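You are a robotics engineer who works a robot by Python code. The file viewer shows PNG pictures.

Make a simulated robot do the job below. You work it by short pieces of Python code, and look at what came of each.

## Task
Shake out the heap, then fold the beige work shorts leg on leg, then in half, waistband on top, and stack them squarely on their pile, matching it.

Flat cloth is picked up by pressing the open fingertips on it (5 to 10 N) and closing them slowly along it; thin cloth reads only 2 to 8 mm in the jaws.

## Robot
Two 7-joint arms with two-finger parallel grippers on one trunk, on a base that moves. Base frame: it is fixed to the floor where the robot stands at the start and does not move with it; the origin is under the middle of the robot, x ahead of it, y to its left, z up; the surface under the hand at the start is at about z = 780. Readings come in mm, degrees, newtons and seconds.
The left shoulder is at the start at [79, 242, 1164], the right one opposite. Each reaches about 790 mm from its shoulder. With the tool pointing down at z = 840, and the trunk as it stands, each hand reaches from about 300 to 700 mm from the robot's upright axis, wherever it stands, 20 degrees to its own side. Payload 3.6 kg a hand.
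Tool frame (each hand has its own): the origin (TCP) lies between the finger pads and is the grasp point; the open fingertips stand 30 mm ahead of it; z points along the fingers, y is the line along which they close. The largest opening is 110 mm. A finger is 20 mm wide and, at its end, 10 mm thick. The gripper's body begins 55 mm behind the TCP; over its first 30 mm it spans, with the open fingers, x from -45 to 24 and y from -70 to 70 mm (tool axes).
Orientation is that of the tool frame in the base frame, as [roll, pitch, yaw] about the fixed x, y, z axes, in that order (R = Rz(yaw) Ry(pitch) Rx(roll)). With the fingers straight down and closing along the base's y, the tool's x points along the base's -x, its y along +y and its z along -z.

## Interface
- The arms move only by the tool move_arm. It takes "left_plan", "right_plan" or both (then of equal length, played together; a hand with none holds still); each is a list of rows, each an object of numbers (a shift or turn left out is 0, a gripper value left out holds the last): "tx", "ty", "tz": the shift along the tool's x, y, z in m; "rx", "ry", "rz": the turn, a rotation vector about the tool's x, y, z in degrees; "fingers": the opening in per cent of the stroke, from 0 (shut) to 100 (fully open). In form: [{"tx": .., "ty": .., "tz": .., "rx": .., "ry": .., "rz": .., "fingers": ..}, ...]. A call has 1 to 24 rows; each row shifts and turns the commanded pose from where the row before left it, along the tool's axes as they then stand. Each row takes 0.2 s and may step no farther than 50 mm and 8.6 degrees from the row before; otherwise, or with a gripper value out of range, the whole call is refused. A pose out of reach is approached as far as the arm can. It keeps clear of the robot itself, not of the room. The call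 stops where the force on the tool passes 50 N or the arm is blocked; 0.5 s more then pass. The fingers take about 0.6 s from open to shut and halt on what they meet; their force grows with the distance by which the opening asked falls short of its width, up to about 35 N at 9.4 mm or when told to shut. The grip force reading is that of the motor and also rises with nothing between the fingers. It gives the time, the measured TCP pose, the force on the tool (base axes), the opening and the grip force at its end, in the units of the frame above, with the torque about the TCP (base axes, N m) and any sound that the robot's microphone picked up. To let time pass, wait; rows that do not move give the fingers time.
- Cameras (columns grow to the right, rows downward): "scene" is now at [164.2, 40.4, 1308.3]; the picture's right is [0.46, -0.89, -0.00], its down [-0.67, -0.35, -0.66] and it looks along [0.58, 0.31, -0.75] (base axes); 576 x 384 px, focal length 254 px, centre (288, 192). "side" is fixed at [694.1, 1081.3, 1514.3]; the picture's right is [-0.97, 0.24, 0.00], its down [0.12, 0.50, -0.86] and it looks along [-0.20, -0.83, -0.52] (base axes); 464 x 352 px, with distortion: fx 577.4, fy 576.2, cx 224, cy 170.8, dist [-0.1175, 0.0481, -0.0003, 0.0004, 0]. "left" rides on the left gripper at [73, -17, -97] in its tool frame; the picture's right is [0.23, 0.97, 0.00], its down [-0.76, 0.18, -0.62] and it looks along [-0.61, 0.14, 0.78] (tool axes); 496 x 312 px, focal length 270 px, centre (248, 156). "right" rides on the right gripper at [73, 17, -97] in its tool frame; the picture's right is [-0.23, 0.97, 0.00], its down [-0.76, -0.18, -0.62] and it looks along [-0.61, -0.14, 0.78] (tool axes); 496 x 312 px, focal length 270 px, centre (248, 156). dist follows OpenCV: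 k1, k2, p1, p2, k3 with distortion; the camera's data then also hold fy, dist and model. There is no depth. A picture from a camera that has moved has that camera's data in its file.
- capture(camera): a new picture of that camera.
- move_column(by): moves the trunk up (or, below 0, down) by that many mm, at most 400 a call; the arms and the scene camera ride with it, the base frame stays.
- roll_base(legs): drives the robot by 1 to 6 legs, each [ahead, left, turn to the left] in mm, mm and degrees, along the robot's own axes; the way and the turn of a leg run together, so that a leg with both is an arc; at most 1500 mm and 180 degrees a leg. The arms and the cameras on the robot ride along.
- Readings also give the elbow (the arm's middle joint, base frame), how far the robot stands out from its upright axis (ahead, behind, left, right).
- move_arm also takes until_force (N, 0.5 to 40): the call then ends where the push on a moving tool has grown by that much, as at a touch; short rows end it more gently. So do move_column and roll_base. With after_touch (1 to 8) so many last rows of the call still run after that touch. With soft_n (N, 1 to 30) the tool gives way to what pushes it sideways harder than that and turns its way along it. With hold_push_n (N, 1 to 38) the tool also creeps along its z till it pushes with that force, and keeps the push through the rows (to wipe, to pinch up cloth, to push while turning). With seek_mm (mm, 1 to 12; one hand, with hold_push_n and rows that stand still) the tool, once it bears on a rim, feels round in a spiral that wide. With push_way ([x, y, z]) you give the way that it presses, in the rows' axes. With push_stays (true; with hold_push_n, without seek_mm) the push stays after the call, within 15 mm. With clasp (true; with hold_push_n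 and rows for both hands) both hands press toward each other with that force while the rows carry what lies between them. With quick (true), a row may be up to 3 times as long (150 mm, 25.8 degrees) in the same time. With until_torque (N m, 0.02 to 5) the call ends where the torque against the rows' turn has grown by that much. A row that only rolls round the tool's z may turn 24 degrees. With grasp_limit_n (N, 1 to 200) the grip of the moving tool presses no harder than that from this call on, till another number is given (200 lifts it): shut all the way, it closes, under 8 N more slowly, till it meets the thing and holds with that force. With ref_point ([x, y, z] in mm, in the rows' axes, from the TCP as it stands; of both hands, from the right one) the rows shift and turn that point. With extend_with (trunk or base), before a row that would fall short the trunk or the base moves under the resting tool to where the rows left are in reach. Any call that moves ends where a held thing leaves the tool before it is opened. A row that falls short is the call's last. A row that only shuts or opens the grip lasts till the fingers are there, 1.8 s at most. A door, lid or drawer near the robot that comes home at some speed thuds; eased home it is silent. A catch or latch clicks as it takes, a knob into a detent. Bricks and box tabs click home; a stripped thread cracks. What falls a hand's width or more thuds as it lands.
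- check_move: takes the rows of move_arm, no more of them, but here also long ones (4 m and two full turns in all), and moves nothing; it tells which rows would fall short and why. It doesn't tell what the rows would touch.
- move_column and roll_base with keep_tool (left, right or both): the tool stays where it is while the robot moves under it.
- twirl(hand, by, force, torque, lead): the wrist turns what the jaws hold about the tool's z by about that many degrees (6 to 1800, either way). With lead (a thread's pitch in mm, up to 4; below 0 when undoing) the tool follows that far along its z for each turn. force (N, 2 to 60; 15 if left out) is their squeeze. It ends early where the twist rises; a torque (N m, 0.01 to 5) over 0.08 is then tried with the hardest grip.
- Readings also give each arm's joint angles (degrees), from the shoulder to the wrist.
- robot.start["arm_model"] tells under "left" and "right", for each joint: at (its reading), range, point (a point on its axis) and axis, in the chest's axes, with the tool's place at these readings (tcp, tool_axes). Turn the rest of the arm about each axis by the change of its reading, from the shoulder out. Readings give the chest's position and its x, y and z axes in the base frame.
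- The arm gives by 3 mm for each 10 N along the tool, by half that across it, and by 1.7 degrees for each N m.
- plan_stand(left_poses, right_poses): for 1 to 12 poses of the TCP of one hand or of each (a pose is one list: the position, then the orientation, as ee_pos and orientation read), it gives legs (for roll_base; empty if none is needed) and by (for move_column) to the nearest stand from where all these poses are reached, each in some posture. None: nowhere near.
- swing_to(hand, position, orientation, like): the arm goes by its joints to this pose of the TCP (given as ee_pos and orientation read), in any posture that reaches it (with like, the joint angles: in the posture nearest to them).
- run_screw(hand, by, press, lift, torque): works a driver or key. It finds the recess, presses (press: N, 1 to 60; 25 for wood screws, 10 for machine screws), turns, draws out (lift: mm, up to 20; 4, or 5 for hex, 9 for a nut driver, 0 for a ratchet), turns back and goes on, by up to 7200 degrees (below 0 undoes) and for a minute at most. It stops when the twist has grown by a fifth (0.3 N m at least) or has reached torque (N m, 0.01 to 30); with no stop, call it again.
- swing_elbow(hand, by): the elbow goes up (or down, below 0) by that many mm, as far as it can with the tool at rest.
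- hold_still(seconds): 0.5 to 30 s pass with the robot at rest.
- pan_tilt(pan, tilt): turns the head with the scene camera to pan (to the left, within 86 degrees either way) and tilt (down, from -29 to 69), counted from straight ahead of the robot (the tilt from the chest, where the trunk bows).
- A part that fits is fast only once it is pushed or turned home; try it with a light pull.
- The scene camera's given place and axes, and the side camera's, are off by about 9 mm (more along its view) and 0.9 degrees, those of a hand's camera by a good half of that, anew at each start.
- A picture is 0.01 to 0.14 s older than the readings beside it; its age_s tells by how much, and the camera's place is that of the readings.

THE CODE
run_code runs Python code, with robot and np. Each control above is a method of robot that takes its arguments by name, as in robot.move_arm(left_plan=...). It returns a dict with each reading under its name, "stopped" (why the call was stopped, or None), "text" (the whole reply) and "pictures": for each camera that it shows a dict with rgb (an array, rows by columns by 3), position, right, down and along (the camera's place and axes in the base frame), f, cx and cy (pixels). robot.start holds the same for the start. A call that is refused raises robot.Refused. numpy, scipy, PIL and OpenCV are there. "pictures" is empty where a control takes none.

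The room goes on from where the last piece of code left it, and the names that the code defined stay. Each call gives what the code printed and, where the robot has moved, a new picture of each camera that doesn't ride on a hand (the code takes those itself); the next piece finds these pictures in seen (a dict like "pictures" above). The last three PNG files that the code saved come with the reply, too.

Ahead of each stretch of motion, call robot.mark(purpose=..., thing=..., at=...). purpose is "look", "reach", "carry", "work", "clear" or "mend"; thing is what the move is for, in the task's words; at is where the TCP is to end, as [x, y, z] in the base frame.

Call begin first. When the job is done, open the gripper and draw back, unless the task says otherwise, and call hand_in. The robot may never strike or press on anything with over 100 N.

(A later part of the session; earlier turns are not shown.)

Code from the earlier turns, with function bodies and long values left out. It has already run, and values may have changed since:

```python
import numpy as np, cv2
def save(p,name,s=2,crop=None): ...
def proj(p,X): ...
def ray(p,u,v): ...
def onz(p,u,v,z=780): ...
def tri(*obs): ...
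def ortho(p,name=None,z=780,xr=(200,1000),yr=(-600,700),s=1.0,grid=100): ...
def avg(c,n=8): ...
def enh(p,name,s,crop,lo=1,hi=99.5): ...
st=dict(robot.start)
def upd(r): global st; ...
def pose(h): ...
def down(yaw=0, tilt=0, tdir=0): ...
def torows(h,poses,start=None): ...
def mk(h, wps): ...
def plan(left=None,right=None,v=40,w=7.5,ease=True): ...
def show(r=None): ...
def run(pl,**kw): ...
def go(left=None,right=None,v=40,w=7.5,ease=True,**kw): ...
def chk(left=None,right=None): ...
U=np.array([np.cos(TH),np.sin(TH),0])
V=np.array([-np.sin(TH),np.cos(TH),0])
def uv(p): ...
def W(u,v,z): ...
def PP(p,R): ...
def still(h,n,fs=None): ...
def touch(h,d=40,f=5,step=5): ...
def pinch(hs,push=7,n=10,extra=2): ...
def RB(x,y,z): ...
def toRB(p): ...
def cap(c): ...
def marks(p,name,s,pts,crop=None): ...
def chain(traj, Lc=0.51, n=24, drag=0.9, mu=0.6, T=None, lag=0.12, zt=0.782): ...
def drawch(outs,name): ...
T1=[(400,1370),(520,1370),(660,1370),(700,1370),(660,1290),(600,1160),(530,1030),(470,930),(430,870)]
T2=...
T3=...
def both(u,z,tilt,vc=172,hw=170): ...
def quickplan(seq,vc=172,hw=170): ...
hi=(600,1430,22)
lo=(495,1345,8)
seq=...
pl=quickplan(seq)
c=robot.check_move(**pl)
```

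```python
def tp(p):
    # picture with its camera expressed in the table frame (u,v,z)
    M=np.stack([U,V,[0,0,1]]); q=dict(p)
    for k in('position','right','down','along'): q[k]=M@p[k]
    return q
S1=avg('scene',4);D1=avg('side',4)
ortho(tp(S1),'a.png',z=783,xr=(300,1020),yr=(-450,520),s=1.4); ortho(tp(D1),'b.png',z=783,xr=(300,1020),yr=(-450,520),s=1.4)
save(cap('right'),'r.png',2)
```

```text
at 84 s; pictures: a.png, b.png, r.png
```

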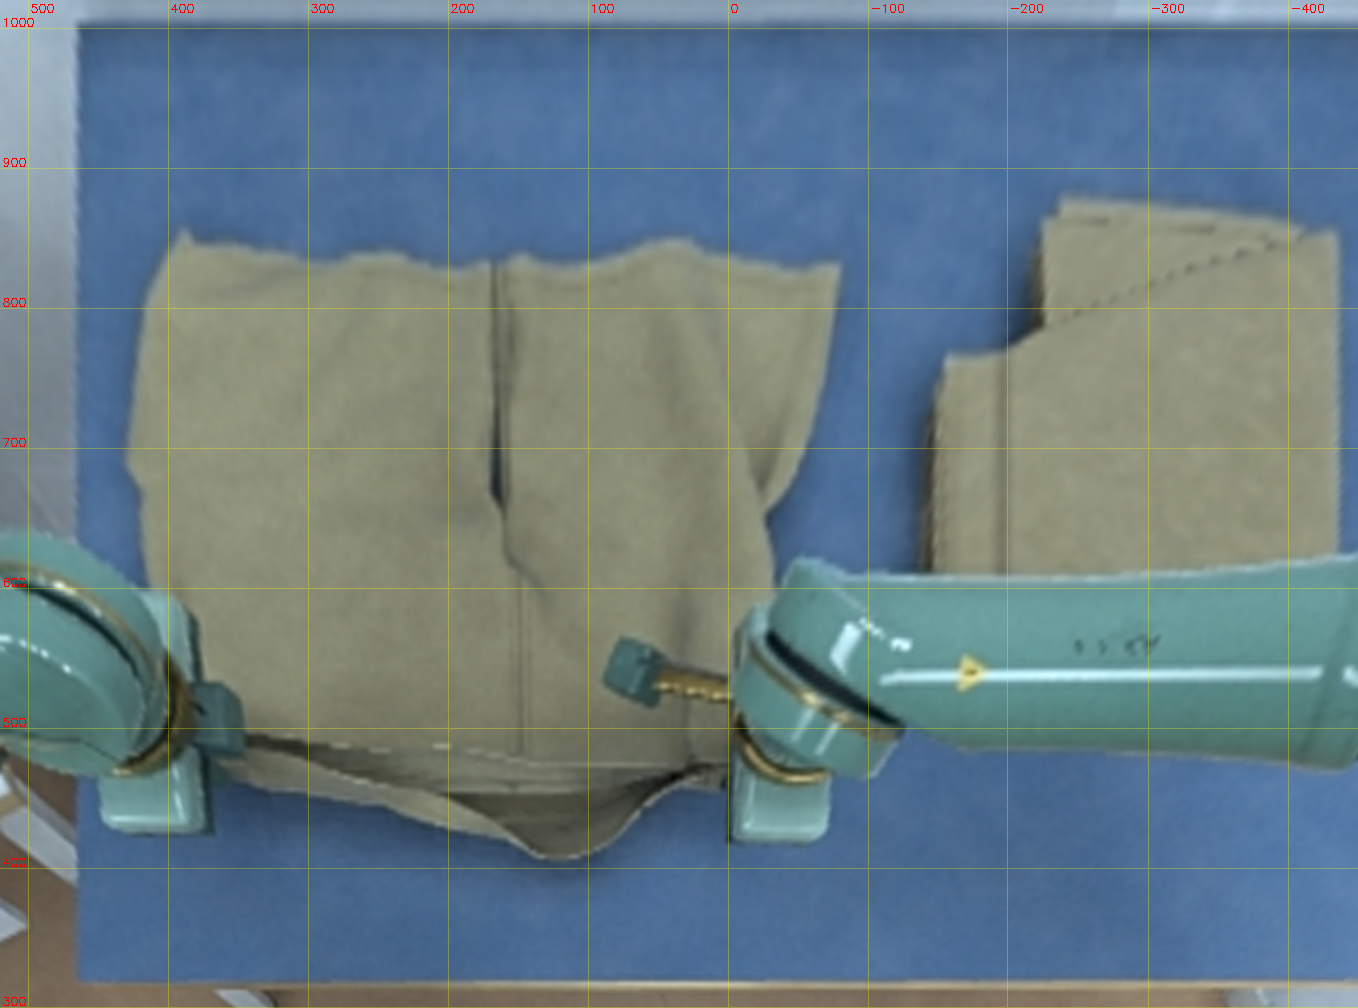

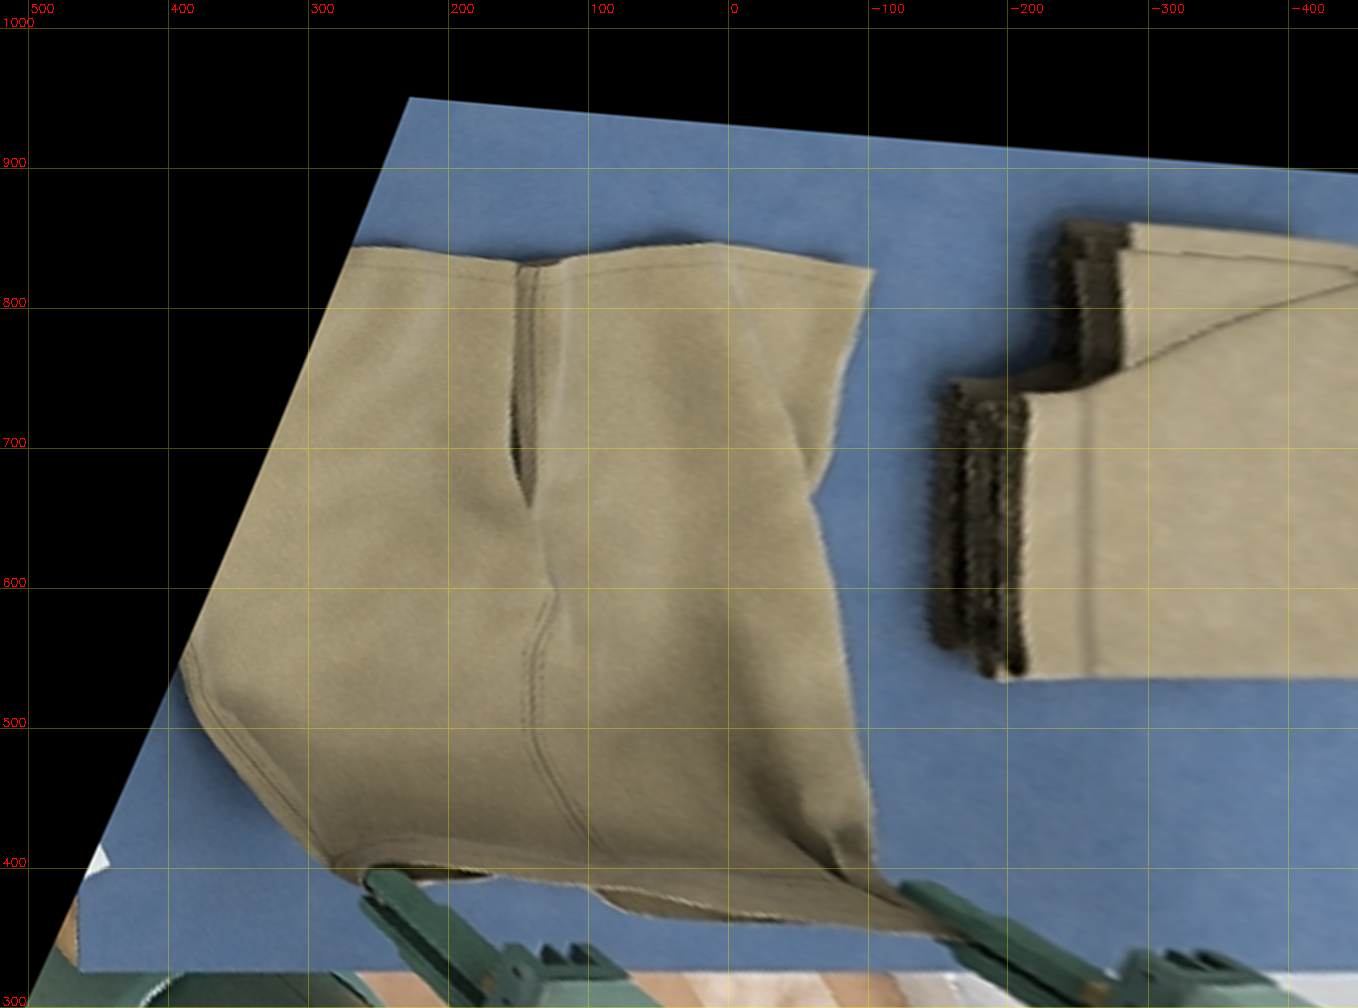

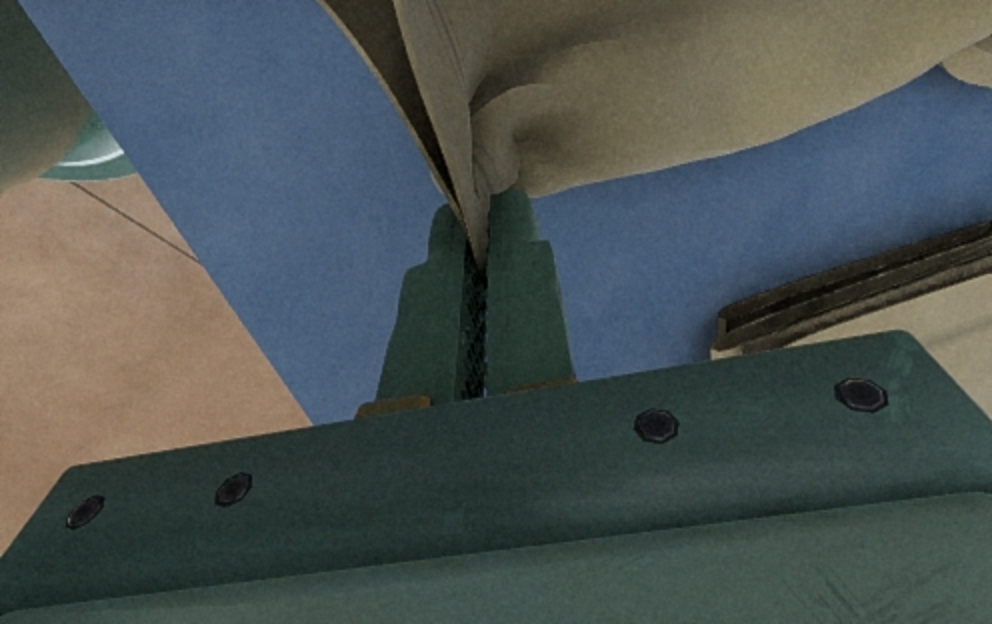

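```python
a1,b1=both(390,825,14); a2,b2=both(352,799,14)
c=chk(left=[a1,a2],right=[b1,b2])
if 'every row' in c['text']:
    robot.mark(purpose='work',thing='lay the beige work shorts flat',at=list(a2[0]))
    go([a1,a2],[b1,b2],v=25)
    S1=avg('scene',2);D1=avg('side',2)
    ortho(tp(S1),'a.png',z=783,xr=(300,1020),yr=(-450,520),s=1.4); save(D1,'d.png',3); save(cap('right'),'r.png',2)
```

```text
every row is in reach
left [287.0, 393.5, 820.9] [166.0, 0.0, 99.4] F [-0.2, -0.4, 0.5] w 9.7 gf 30.2 J [58.1, 36.7, -123.6, 97.0, 40.1, -56.7, 26.3]
right [342.9, 58.2, 819.9] [166.4, -0.3, 99.5] F [0.4, 1.1, 0.3] w 4.0 gf 6.0 J [64.9, 18.4, -134.1, 92.5, -163.5, 57.4, 8.5]
t 85.9 stopped None
  > left joints allow a turn about the tool's z of: [220.0, -230.0]
  > right joints allow a turn about the tool's z of: [160.0, -190.0]
at 86 s; pictures: scene, side, a.png, d.png, r.png
```

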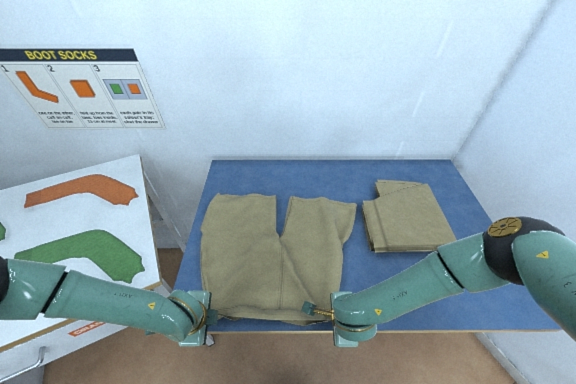

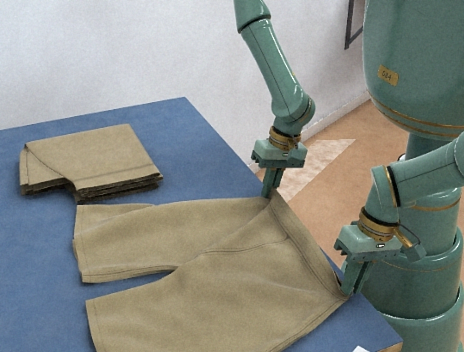

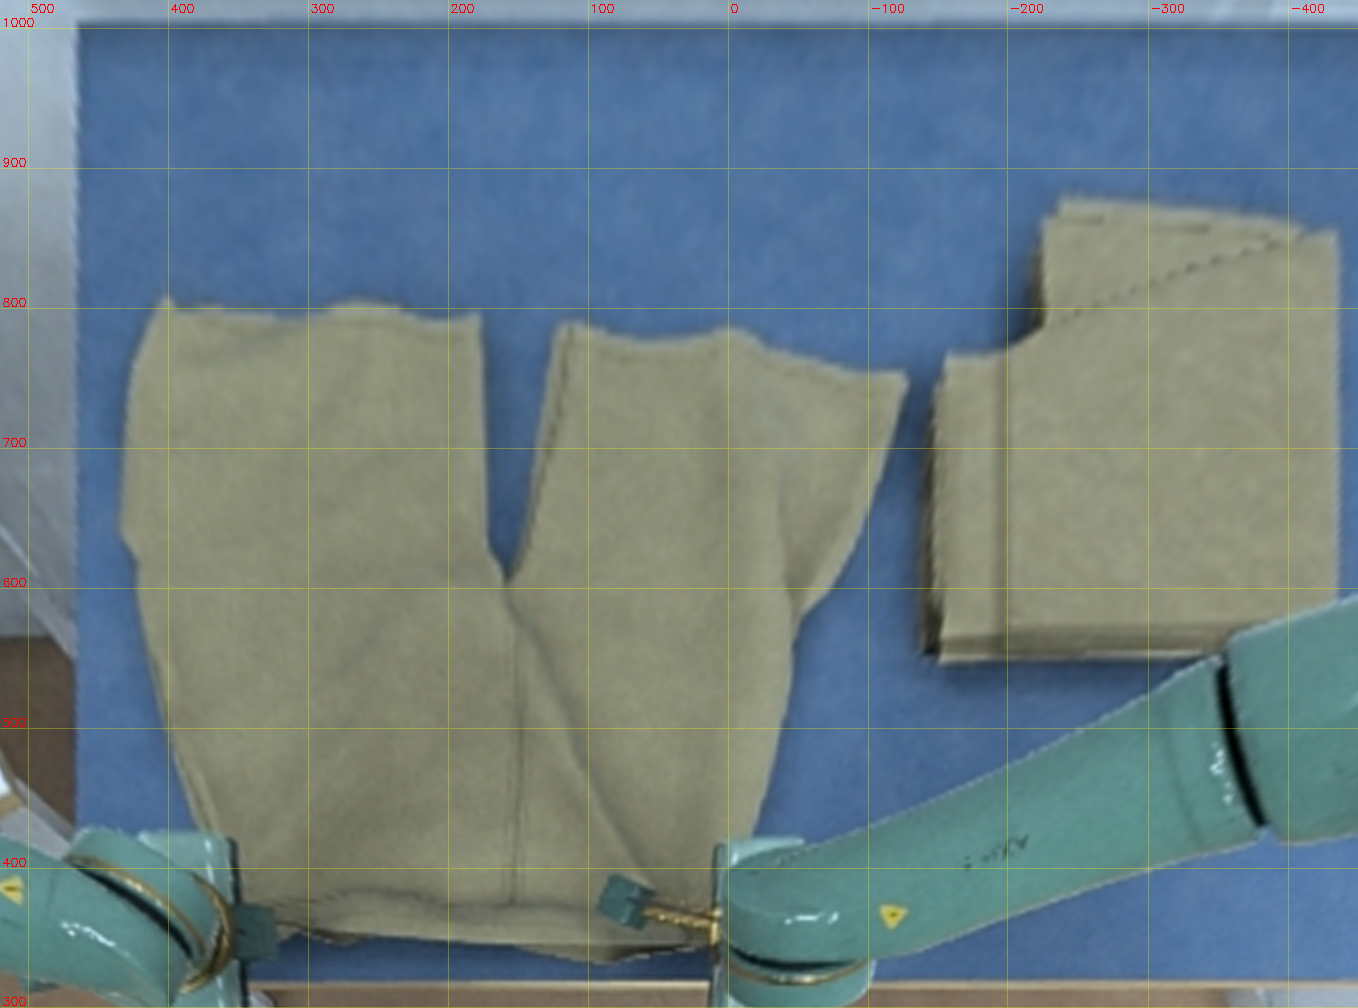

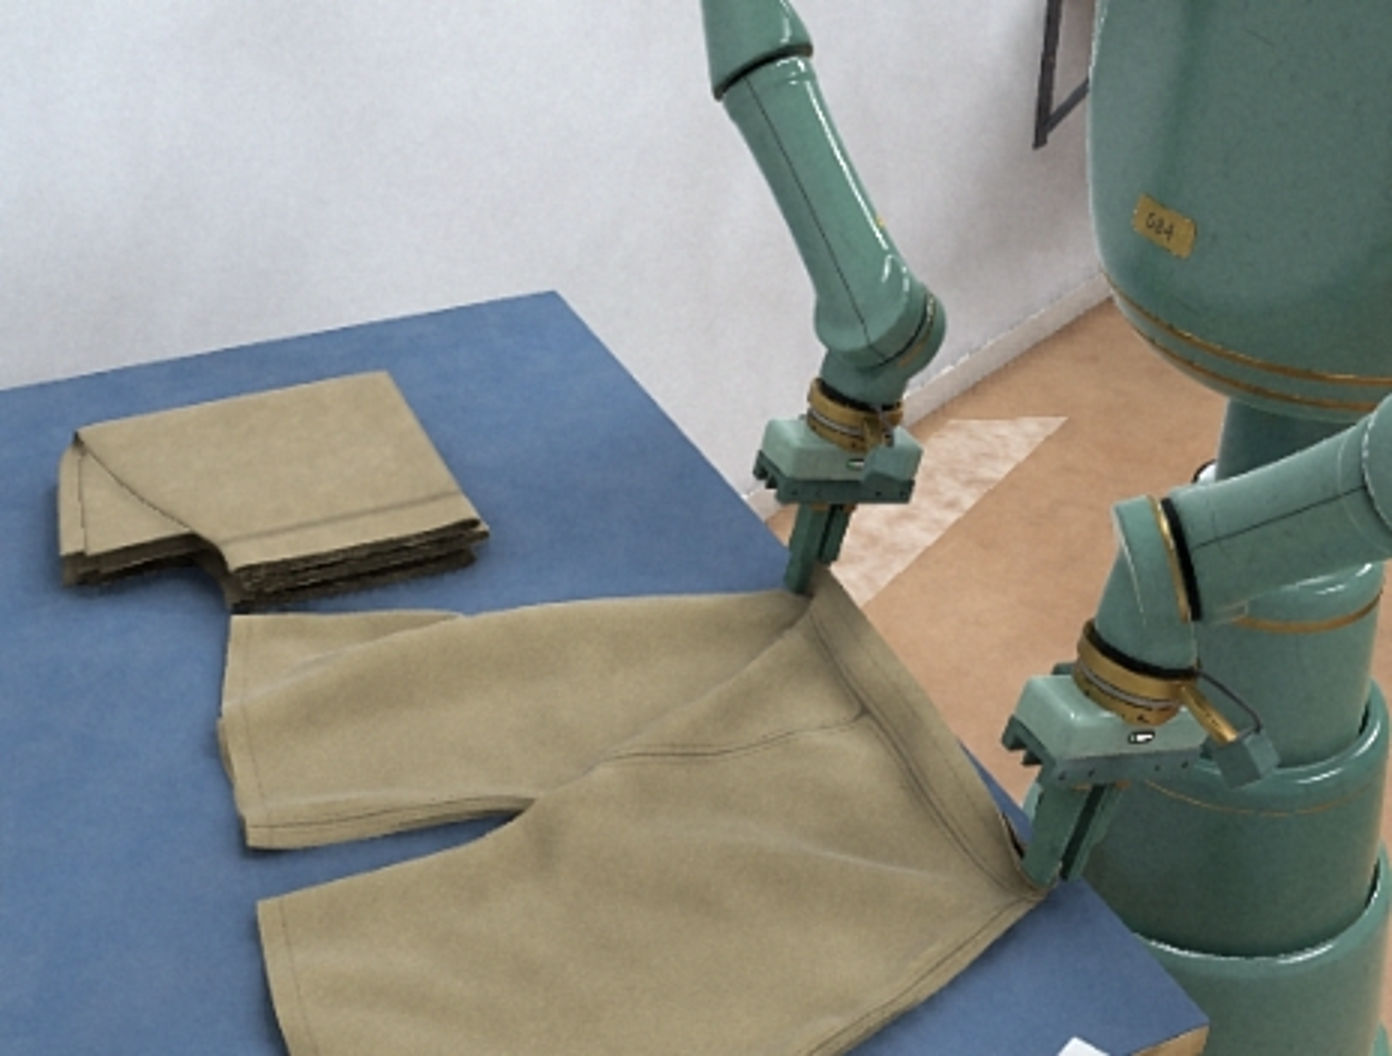

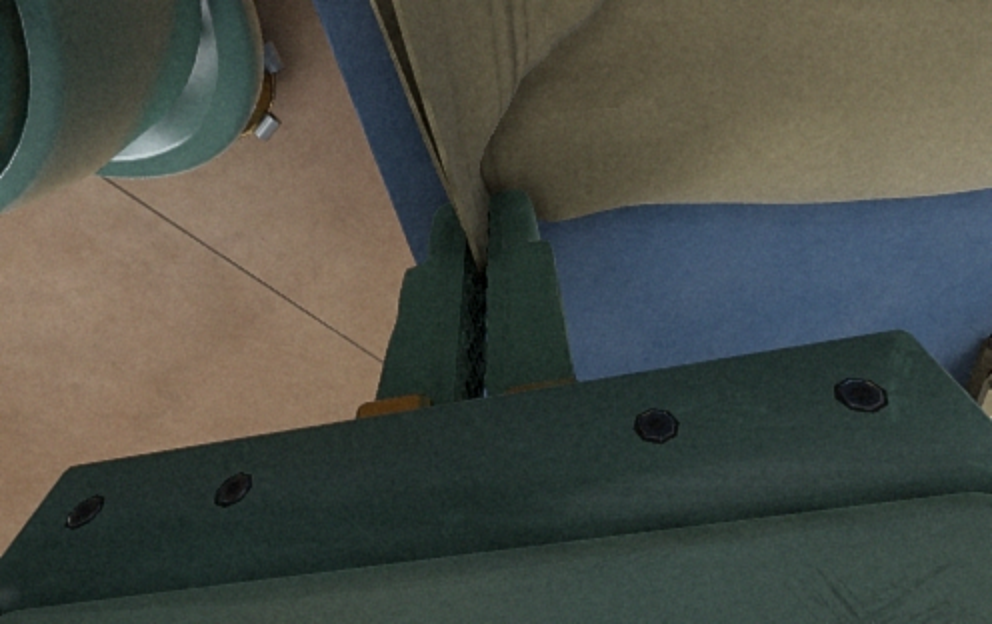

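```python
def T(u,v,z): return W(u,v,z)
def dn(yaw=0,tilt=0,tdir=0): return down(yaw+9.3,tilt,tdir+9.3)   # in table terms
def stand(lp=None,rp=None):
    kw={}
    if lp: kw['left_poses']=[PP(*x) for x in lp]
    if rp: kw['right_poses']=[PP(*x) for x in rp]
    print(robot.plan_stand(**kw)['text'].replace('\n',' | '))
for t in(10,25):
  for y in (0,180):
    print(t,y)
    stand([(T(765,420,810),dn(0,t,0))],[(T(352,345,810),dn(y))])
    stand([(T(740,-130,820),dn(0,t,-20))],[(T(352,-20,820),dn(y))])
print('hips'); stand([(T(765,420,810),dn(0,15,0))],[(T(640,-85,810),dn(0))])
```

```text
10 0
legs: [[75.0, 150.0, 0.0], [0.0, 0.0, -30.0]] | by: -200.0
legs: [[75.0, 75.0, 0.0], [0.0, 0.0, -60.0]] | by: -300.0
10 180
legs: [[0.0, 150.0, 0.0], [0.0, 0.0, -15.0]] | by: -400.0
legs: [[75.0, -75.0, 0.0], [0.0, 0.0, -60.0]] | by: -200.0
25 0
legs: [[0.0, 75.0, 0.0]] | by: -400.0
legs: [[75.0, -300.0, 0.0]] | by: -300.0
25 180
legs: [[75.0, 75.0, 0.0]] | by: -300.0
legs: [[0.0, -75.0, 0.0], [0.0, 0.0, -30.0]] | by: -400.0
hips
legs: [[225.0, 0.0, 0.0]] | by: -200.0
at 86 s; pictures: scene, side
```

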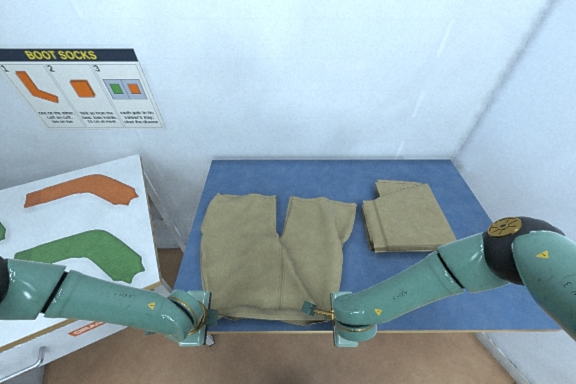

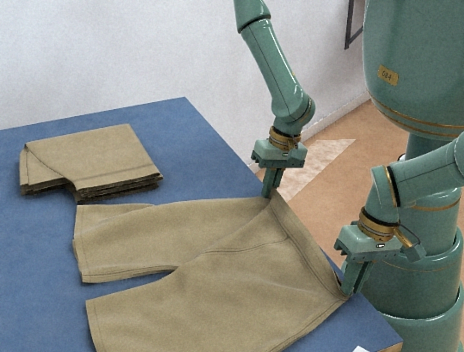

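```python
pL,RL=pose('left');pR,RR=pose('right')
lw=[(pL-8*U,None,30),(pL-14*U+[0,0,50],None,45)]
rw=[(pR-8*U,None,30),(pR-14*U+[0,0,50],None,45)]
lw2=[(T(420,400,1050),dn(-60,10,0),60),(T(600,440,1250),dn(0,20,0),60)]
rw2=[(T(400,-60,1050),dn(-70,5,0),60),(T(540,-130,1250),dn(-10,10,0),60)]
c=chk(left=lw+lw2,right=rw+rw2)
if 'every row' in c['text']:
    robot.mark(purpose='clear',thing='waistband of the beige work shorts',at=list(lw[1][0]))
    p1=plan(lw,rw,v=3.5,ease=False)
    LP=[(pL-4*U,RL,18/1.1),(pL-9*U,RL,30/1.1),(pL-12*U+[0,0,8],RL,36/1.1),(pL-14*U+[0,0,35],RL,40/1.1),(pL-10*U+[0,0,70],RL,40/1.1)]
    RP=[(pR-4*U,RR,14/1.1),(pR-9*U,RR,28/1.1),(pR-12*U+[0,0,8],RR,36/1.1),(pR-14*U+[0,0,35],RR,40/1.1),(pR-10*U+[0,0,70],RR,40/1.1)]
    r=run(dict(left_plan=torows('left',LP),right_plan=torows('right',RP))); show(r)
    robot.mark(purpose='reach',thing='side seams of the beige work shorts',at=list(T(640,-85,810)))
    go(lw2,rw2,v=45)
    S1=avg('scene',4);D1=avg('side',4)
    ortho(tp(S1),'a.png',z=783,xr=(300,900),yr=(-250,520),s=1.8); save(D1,'d.png',3)
```

```text
every row is in reach
left [277.3, 392.1, 890.1] [166.1, 0.0, 99.5] F [-0.5, 0.1, 0.0] w 39.7 gf 0.1 J [65.0, 43.5, -123.1, 113.1, 46.0, -67.3, 28.6]
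right [332.2, 56.7, 890.5] [166.4, -0.2, 99.5] F [0.2, 0.5, -0.1] w 40.3 gf 0.1 J [77.6, 18.9, -139.2, 109.0, -162.6, 63.3, 14.5]
t 87.5 stopped None
  > left joints allow a turn about the tool's z of: [220.0, -230.0]
  > right joints allow a turn about the tool's z of: [160.0, -190.0]
left [521.0, 530.0, 1251.2] [-179.8, 19.9, -171.0] F [-0.9, -0.3, -0.3] w 59.6 gf 0.0 J [109.8, 48.0, -107.8, 85.8, 114.5, -83.8, 62.1]
right [553.9, -41.4, 1250.7] [178.2, 10.1, 179.2] F [0.0, 0.6, 0.2] w 60.3 gf 0.0 J [123.3, 42.0, -124.6, 94.6, -98.5, 82.3, -148.9]
t 90.7 stopped None
  > left joints allow a turn about the tool's z of: [240.0, -120.0]
  > right joints allow a turn about the tool's z of: [350.0, -20.0]
at 91 s; pictures: scene, side, a.png, d.png
```

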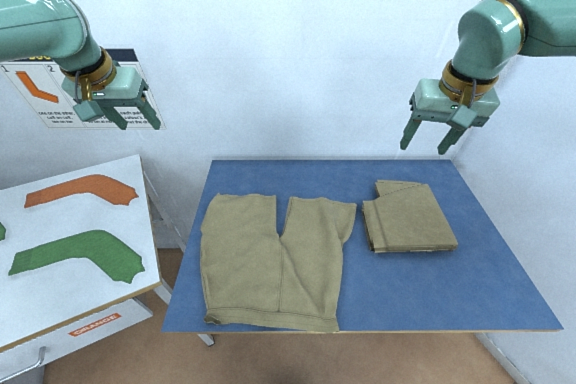

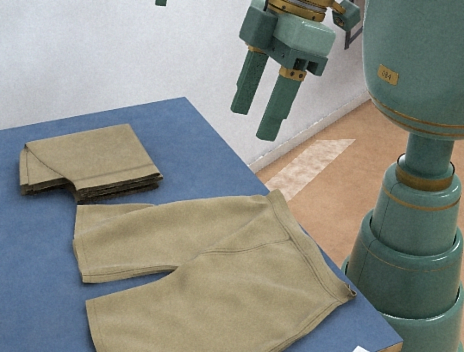

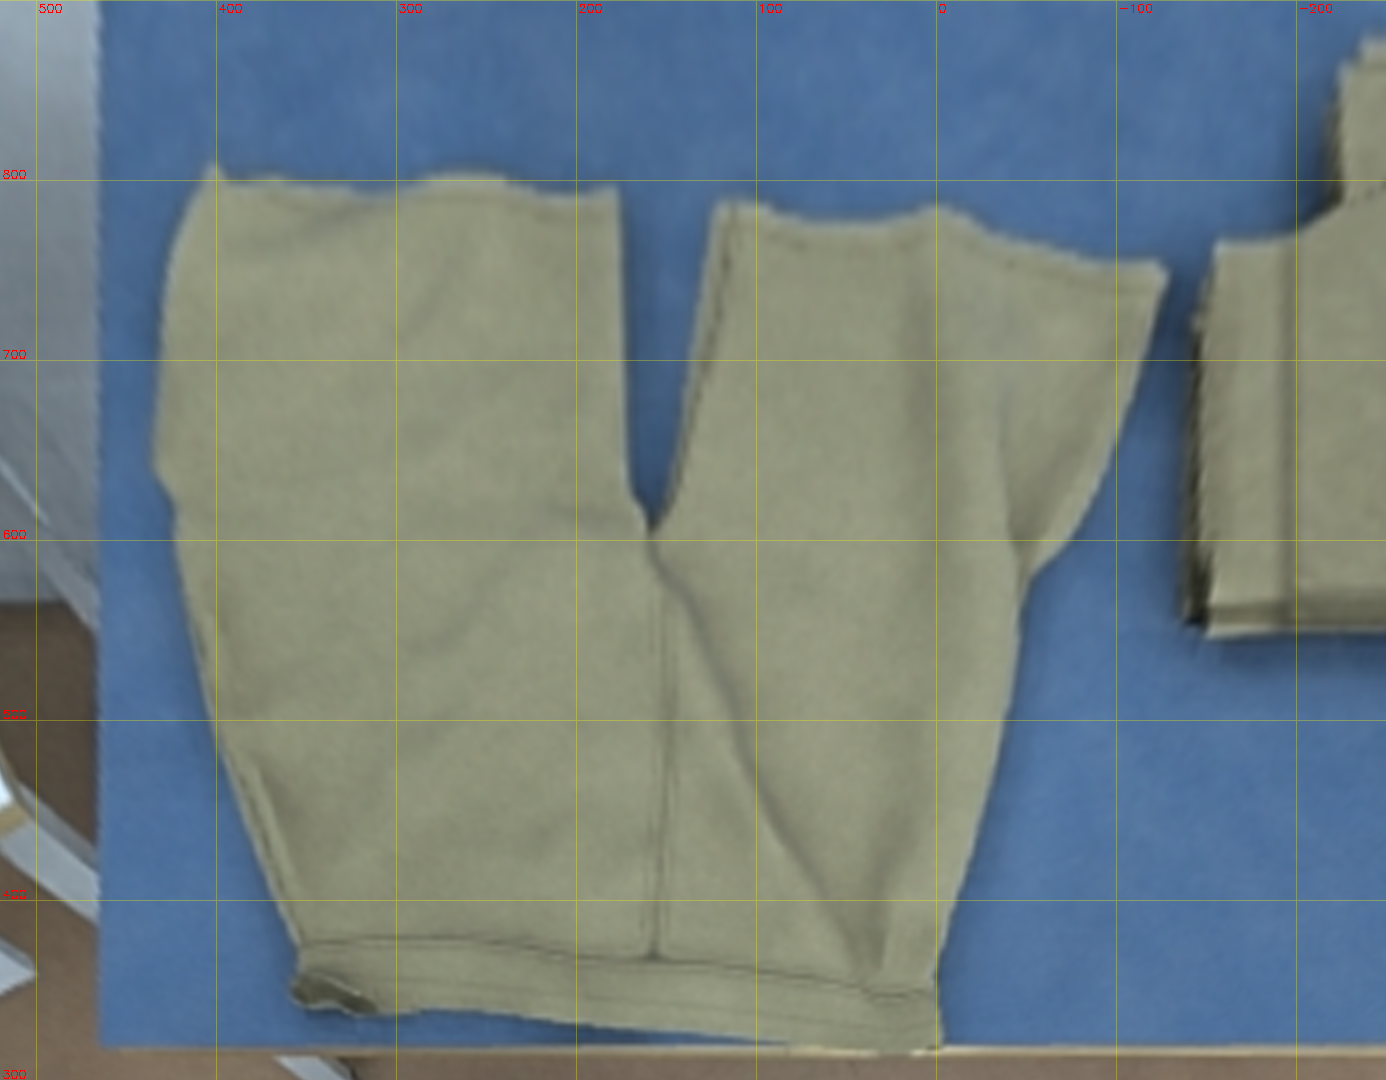

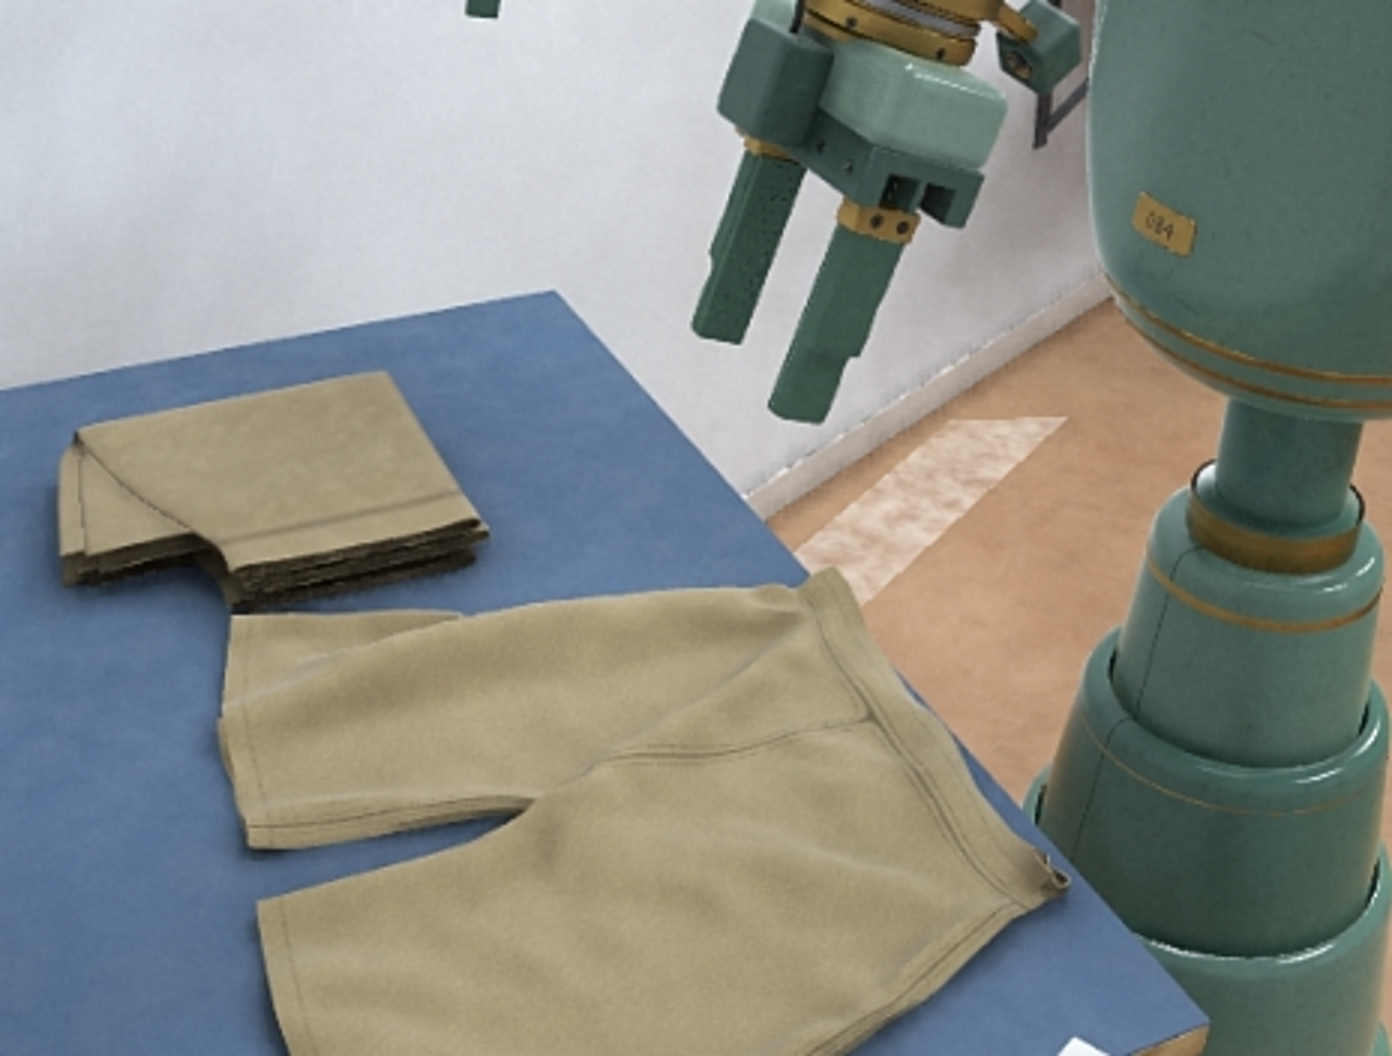

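```python
S_flat=S1
r=upd(robot.move_column(by=-320)); print(r['text'])
L1=avg('left',3);R1=avg('right',3);S1=avg('scene',3)
save(L1,'l.png',3);save(R1,'r.png',3)
ortho(tp(S1),'a.png',z=783,xr=(300,900),yr=(-250,520),s=1.8)
```

```text
time: 95.2
left_ee_pos: [520.7, 530.5, 931.0]
left_orientation: [-179.9, 19.9, -170.9]
left_force: [-0.4, -0.3, 0.3]
left_wrist_torque: [0.05, -0.05, 0.03]
left_width: 59.6
left_finger_force: 0.2
left_joint angles: [108.9, 62.3, -82.2, 110.3, 111.9, -103.2, 80.3]
left_elbow: [217.9, 679.0, 1064.0]
right_ee_pos: [554.0, -41.6, 930.5]
right_orientation: [178.3, 9.9, 179.0]
right_force: [0.2, 0.4, 0.4]
right_wrist_torque: [-0.04, 0.03, -0.01]
right_width: 60.3
right_finger_force: 0.2
right_joint angles: [131.3, 57.2, -107.3, 117.5, -115.5, 98.5, -141.5]
right_elbow: [382.0, -301.1, 1125.0]
trunk travel left (down, up): [-171.0, 593.0]
robot x, y, heading: [7.8, 133.0, 8.9]
stands out: [590.0, 300.0, 570.0, 560.0]
chest position: [110.8, 150.9, 1058.1]
chest axes: [[0.9462, 0.1502, -0.2864], [-0.1568, 0.9876, 0.0], [0.2829, 0.0449, 0.9581]]
head pan, tilt: [0.0, 47.9]
at 95 s; pictures: scene, side, l.png, r.png, a.png
```

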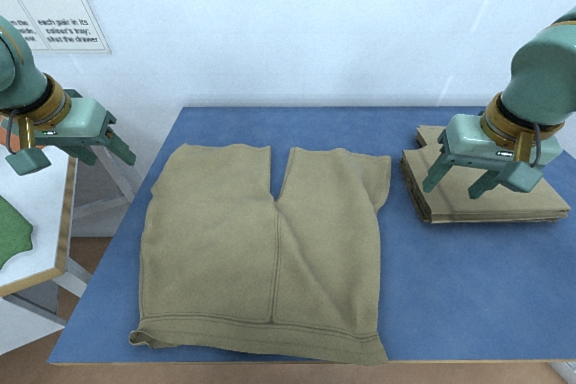

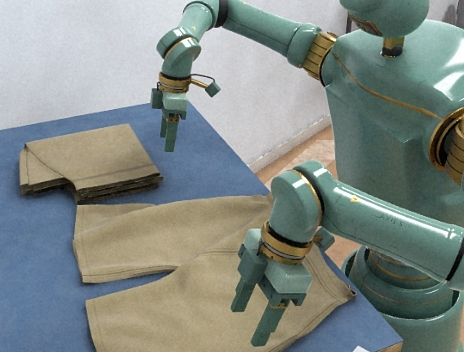

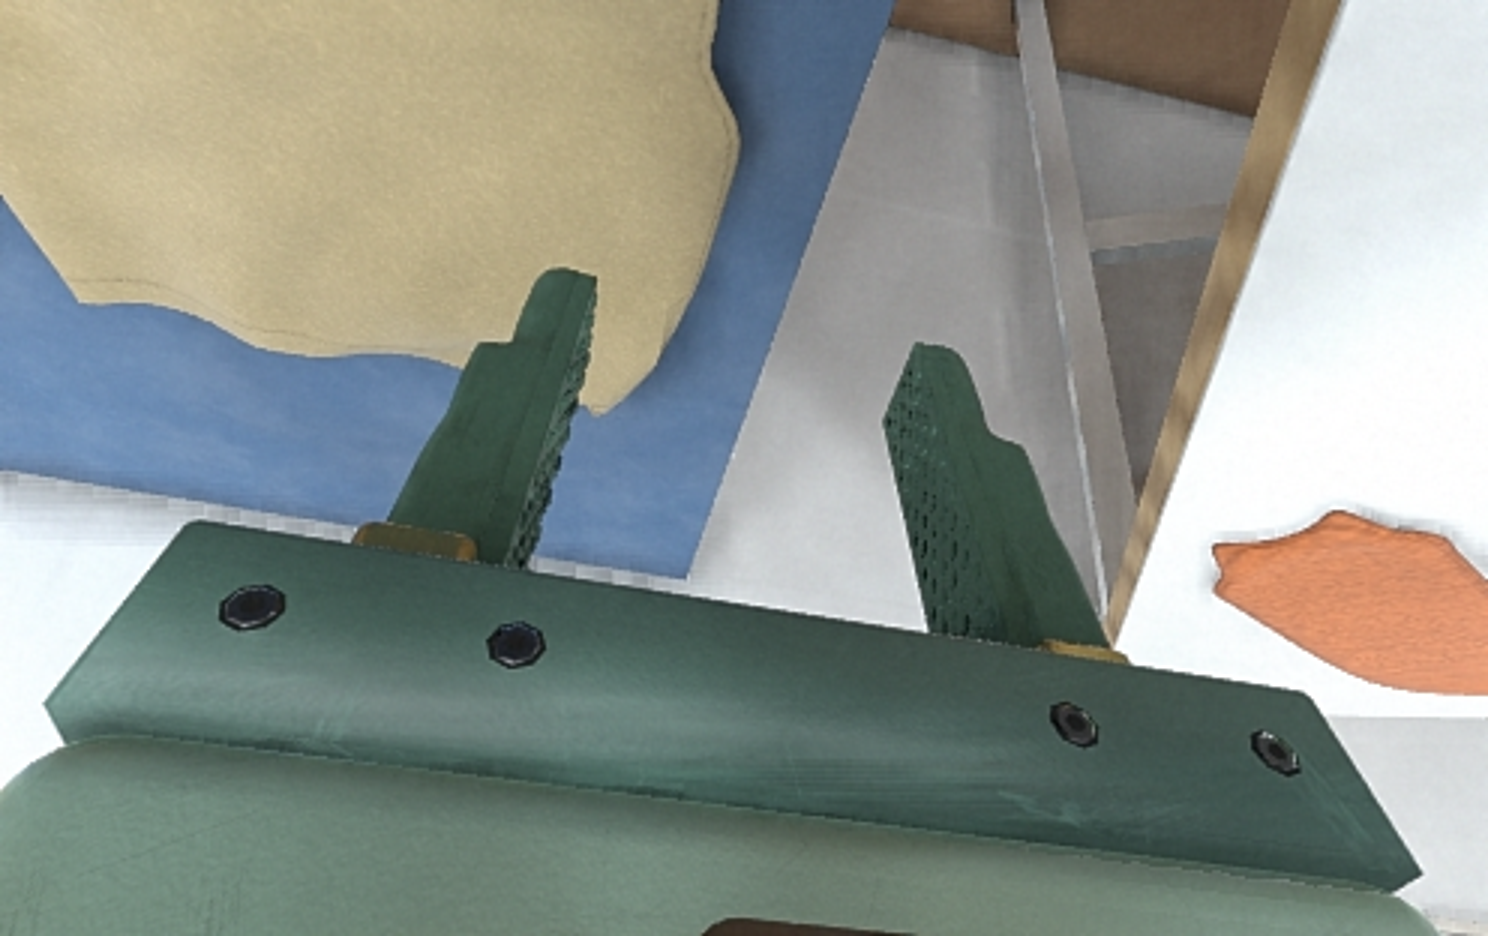

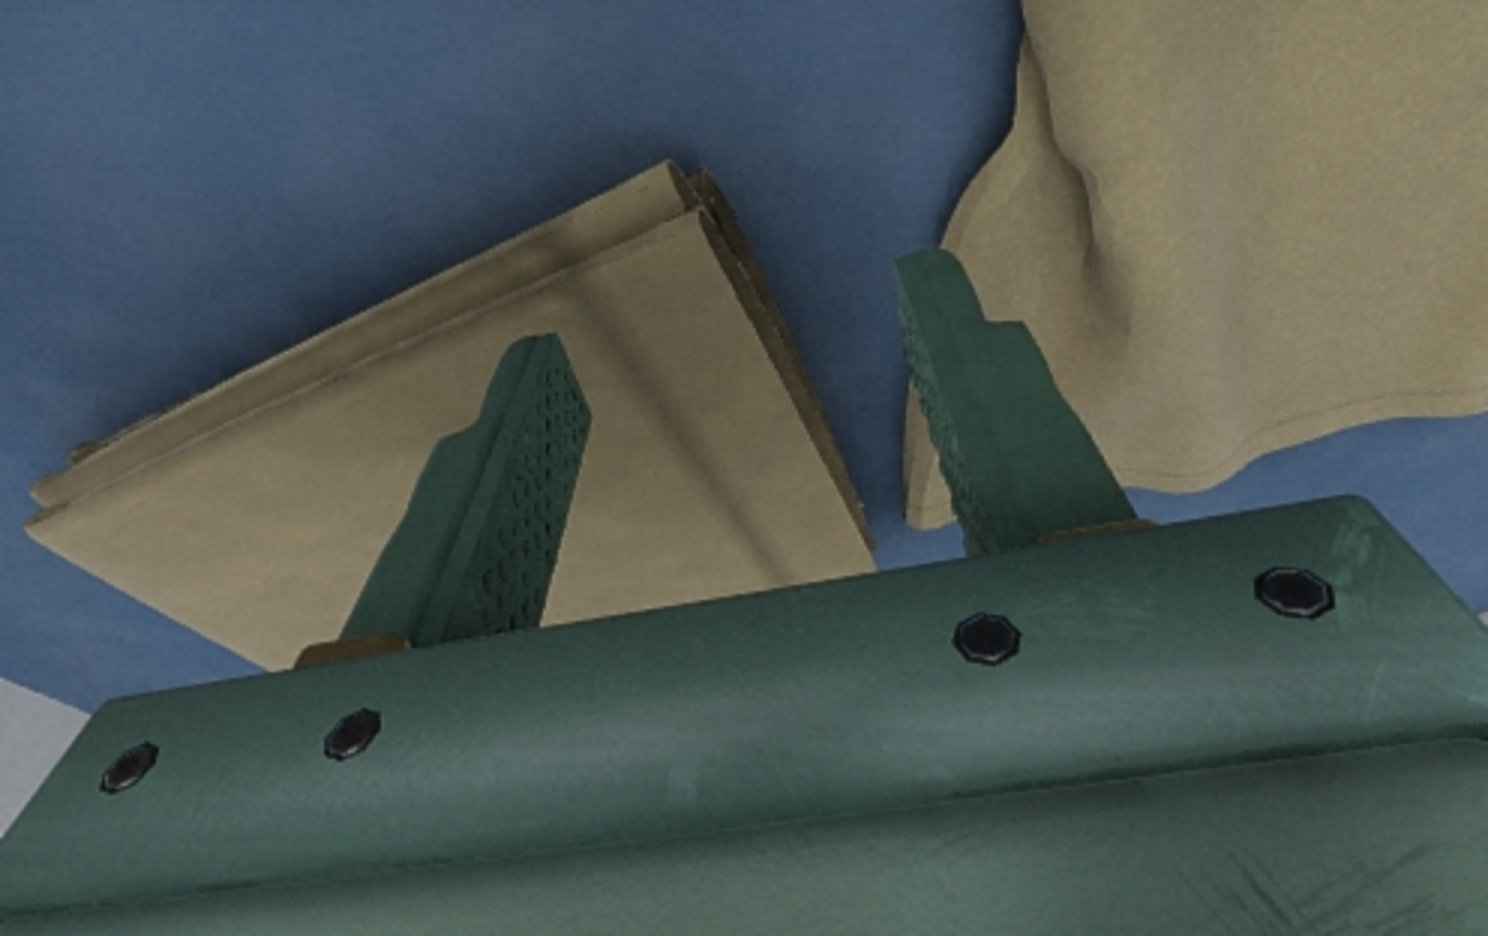

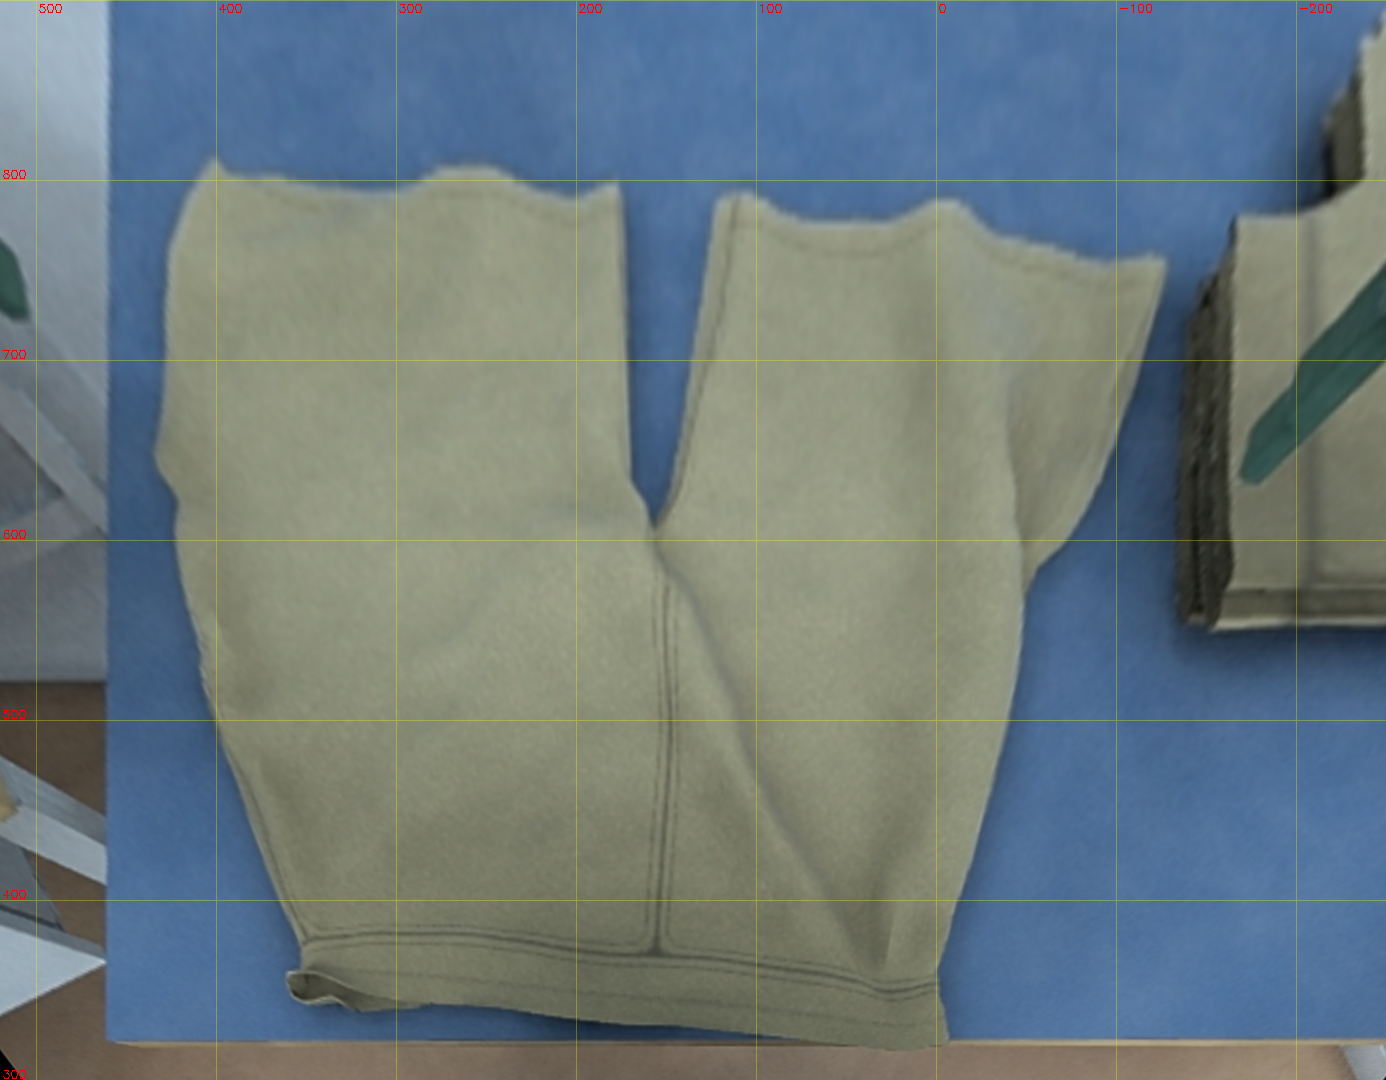

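```python
def chkb(du,dv,left=None,right=None):
    f=lambda ws:[(np.array(w[0])-du*U-dv*V,w[1]) for w in ws] if ws else None
    return chk(f(left),f(right))
print('base uv',uv(list(st['robot x, y, heading'][:2])+[0]))
for du,dv in[(0,80),(20,80),(20,40)]:
    print('== base',du,dv)
    chkb(du,dv,left=[(T(765,417,860),dn(0,20,0)),(T(765,417,810),dn(0,20,0)),(T(750,460,830),dn(0,20,0)),(T(750,320,1000),dn(0,25,0))])
    for y in(0,-180):
        chkb(du,dv,right=[(T(600,-68,810),dn(-10)),(T(590,-110,830),dn(-10)),(T(480,100,900),dn(y/2-5)),(T(365,350,860),dn(y)),(T(365,350,808),dn(y)),(T(365,325,900),dn(y))])
for du,dv in[(20,-250),(20,-290)]:
    print('== base',du,dv)
    chkb(du,dv,left=[(T(750,320+dv-80,1000),dn(0,25,0)),(T(745,-125,830),dn(0,25,0))])
    for y in(0,-180):
        chkb(du,dv,right=[(T(480,-50+dv,900),dn(y/2-5)),(T(365,325+dv-80,900),dn(y)),(T(355,-20,820),dn(y))])
```

```text
base uv [ 29.2 130.    0. ]
== base 0 80
every row is in reach
every row is in reach
every row is in reach
== base 20 80
every row is in reach
every row is in reach
every row is in reach
== base 20 40
every row is in reach
every row is in reach
every row is in reach
== base 20 -250
every row is in reach
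every row is in reach
every row is in reach
== base 20 -290
every row is in reach
every row is in reach
every row is in reach
at 95 s; pictures: scene, side
```

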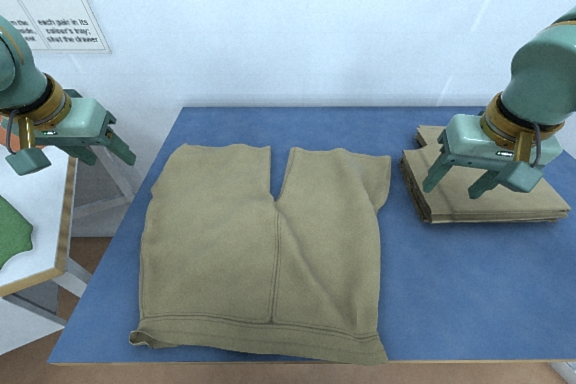

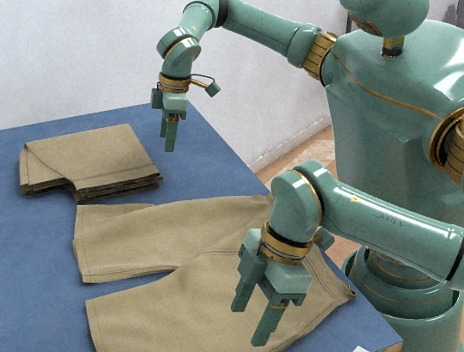

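```python
for du,dv in[(0,0)]:
    print('== base',du,dv)
    chkb(du,dv,left=[(T(765,417,860),dn(0,20,0)),(T(765,417,810),dn(0,20,0)),(T(750,460,830),dn(0,20,0)),(T(750,320,1000),dn(0,25,0)),(T(745,200,1060),dn(0,30,-10))])
    for y in(0,-180):
        chkb(du,dv,right=[(T(600,-68,810),dn(-10)),(T(590,-110,830),dn(-10)),(T(480,100,900),dn(y/2-5)),(T(365,350,860),dn(y)),(T(365,350,808),dn(y)),(T(365,370,812),dn(y)),(T(365,325,900),dn(y))])
for du,dv in[(0,-120),(0,-160),(0,-200),(30,-160)]:
    print('== base',du,dv)
    for t in (25,35):
        chkb(du,dv,left=[(T(750,50,1000),dn(0,t,-10)),(T(745,-115,830),dn(0,t,-15))])
```

```text
== base 0 0
every row is in reach
right hand would fall short: row 4, 5, 6, 7 (row 4: joint 2 at its end (1 is at the shoulder); short by 29.0 mm and 1.0 degrees; the last pose is in reach with the trunk moved by 50.0 mm; with extend_with the robot looks for a place from which the rows are in reach)
right hand would fall short: row 4, 5, 6, 7 (row 4: joint 2 at its end (1 is at the shoulder); short by 29.0 mm and 8.0 degrees; the last pose is in reach with the trunk moved by 50.0 mm; with extend_with the robot looks for a place from which the rows are in reach)
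== base 0 -120
left hand would fall short: row 2 (row 2: joint 2 at its end (1 is at the shoulder); short by 45.0 mm and 0.0 degrees; the last pose is in reach with the trunk moved by -50.0 mm; with extend_with the robot looks for a place from which the rows are in reach)
every row is in reach
== base 0 -160
every row is in reach
every row is in reach
== base 0 -200
every row is in reach
every row is in reach
== base 30 -160
every row is in reach
every row is in reach
at 95 s; pictures: scene, side
```

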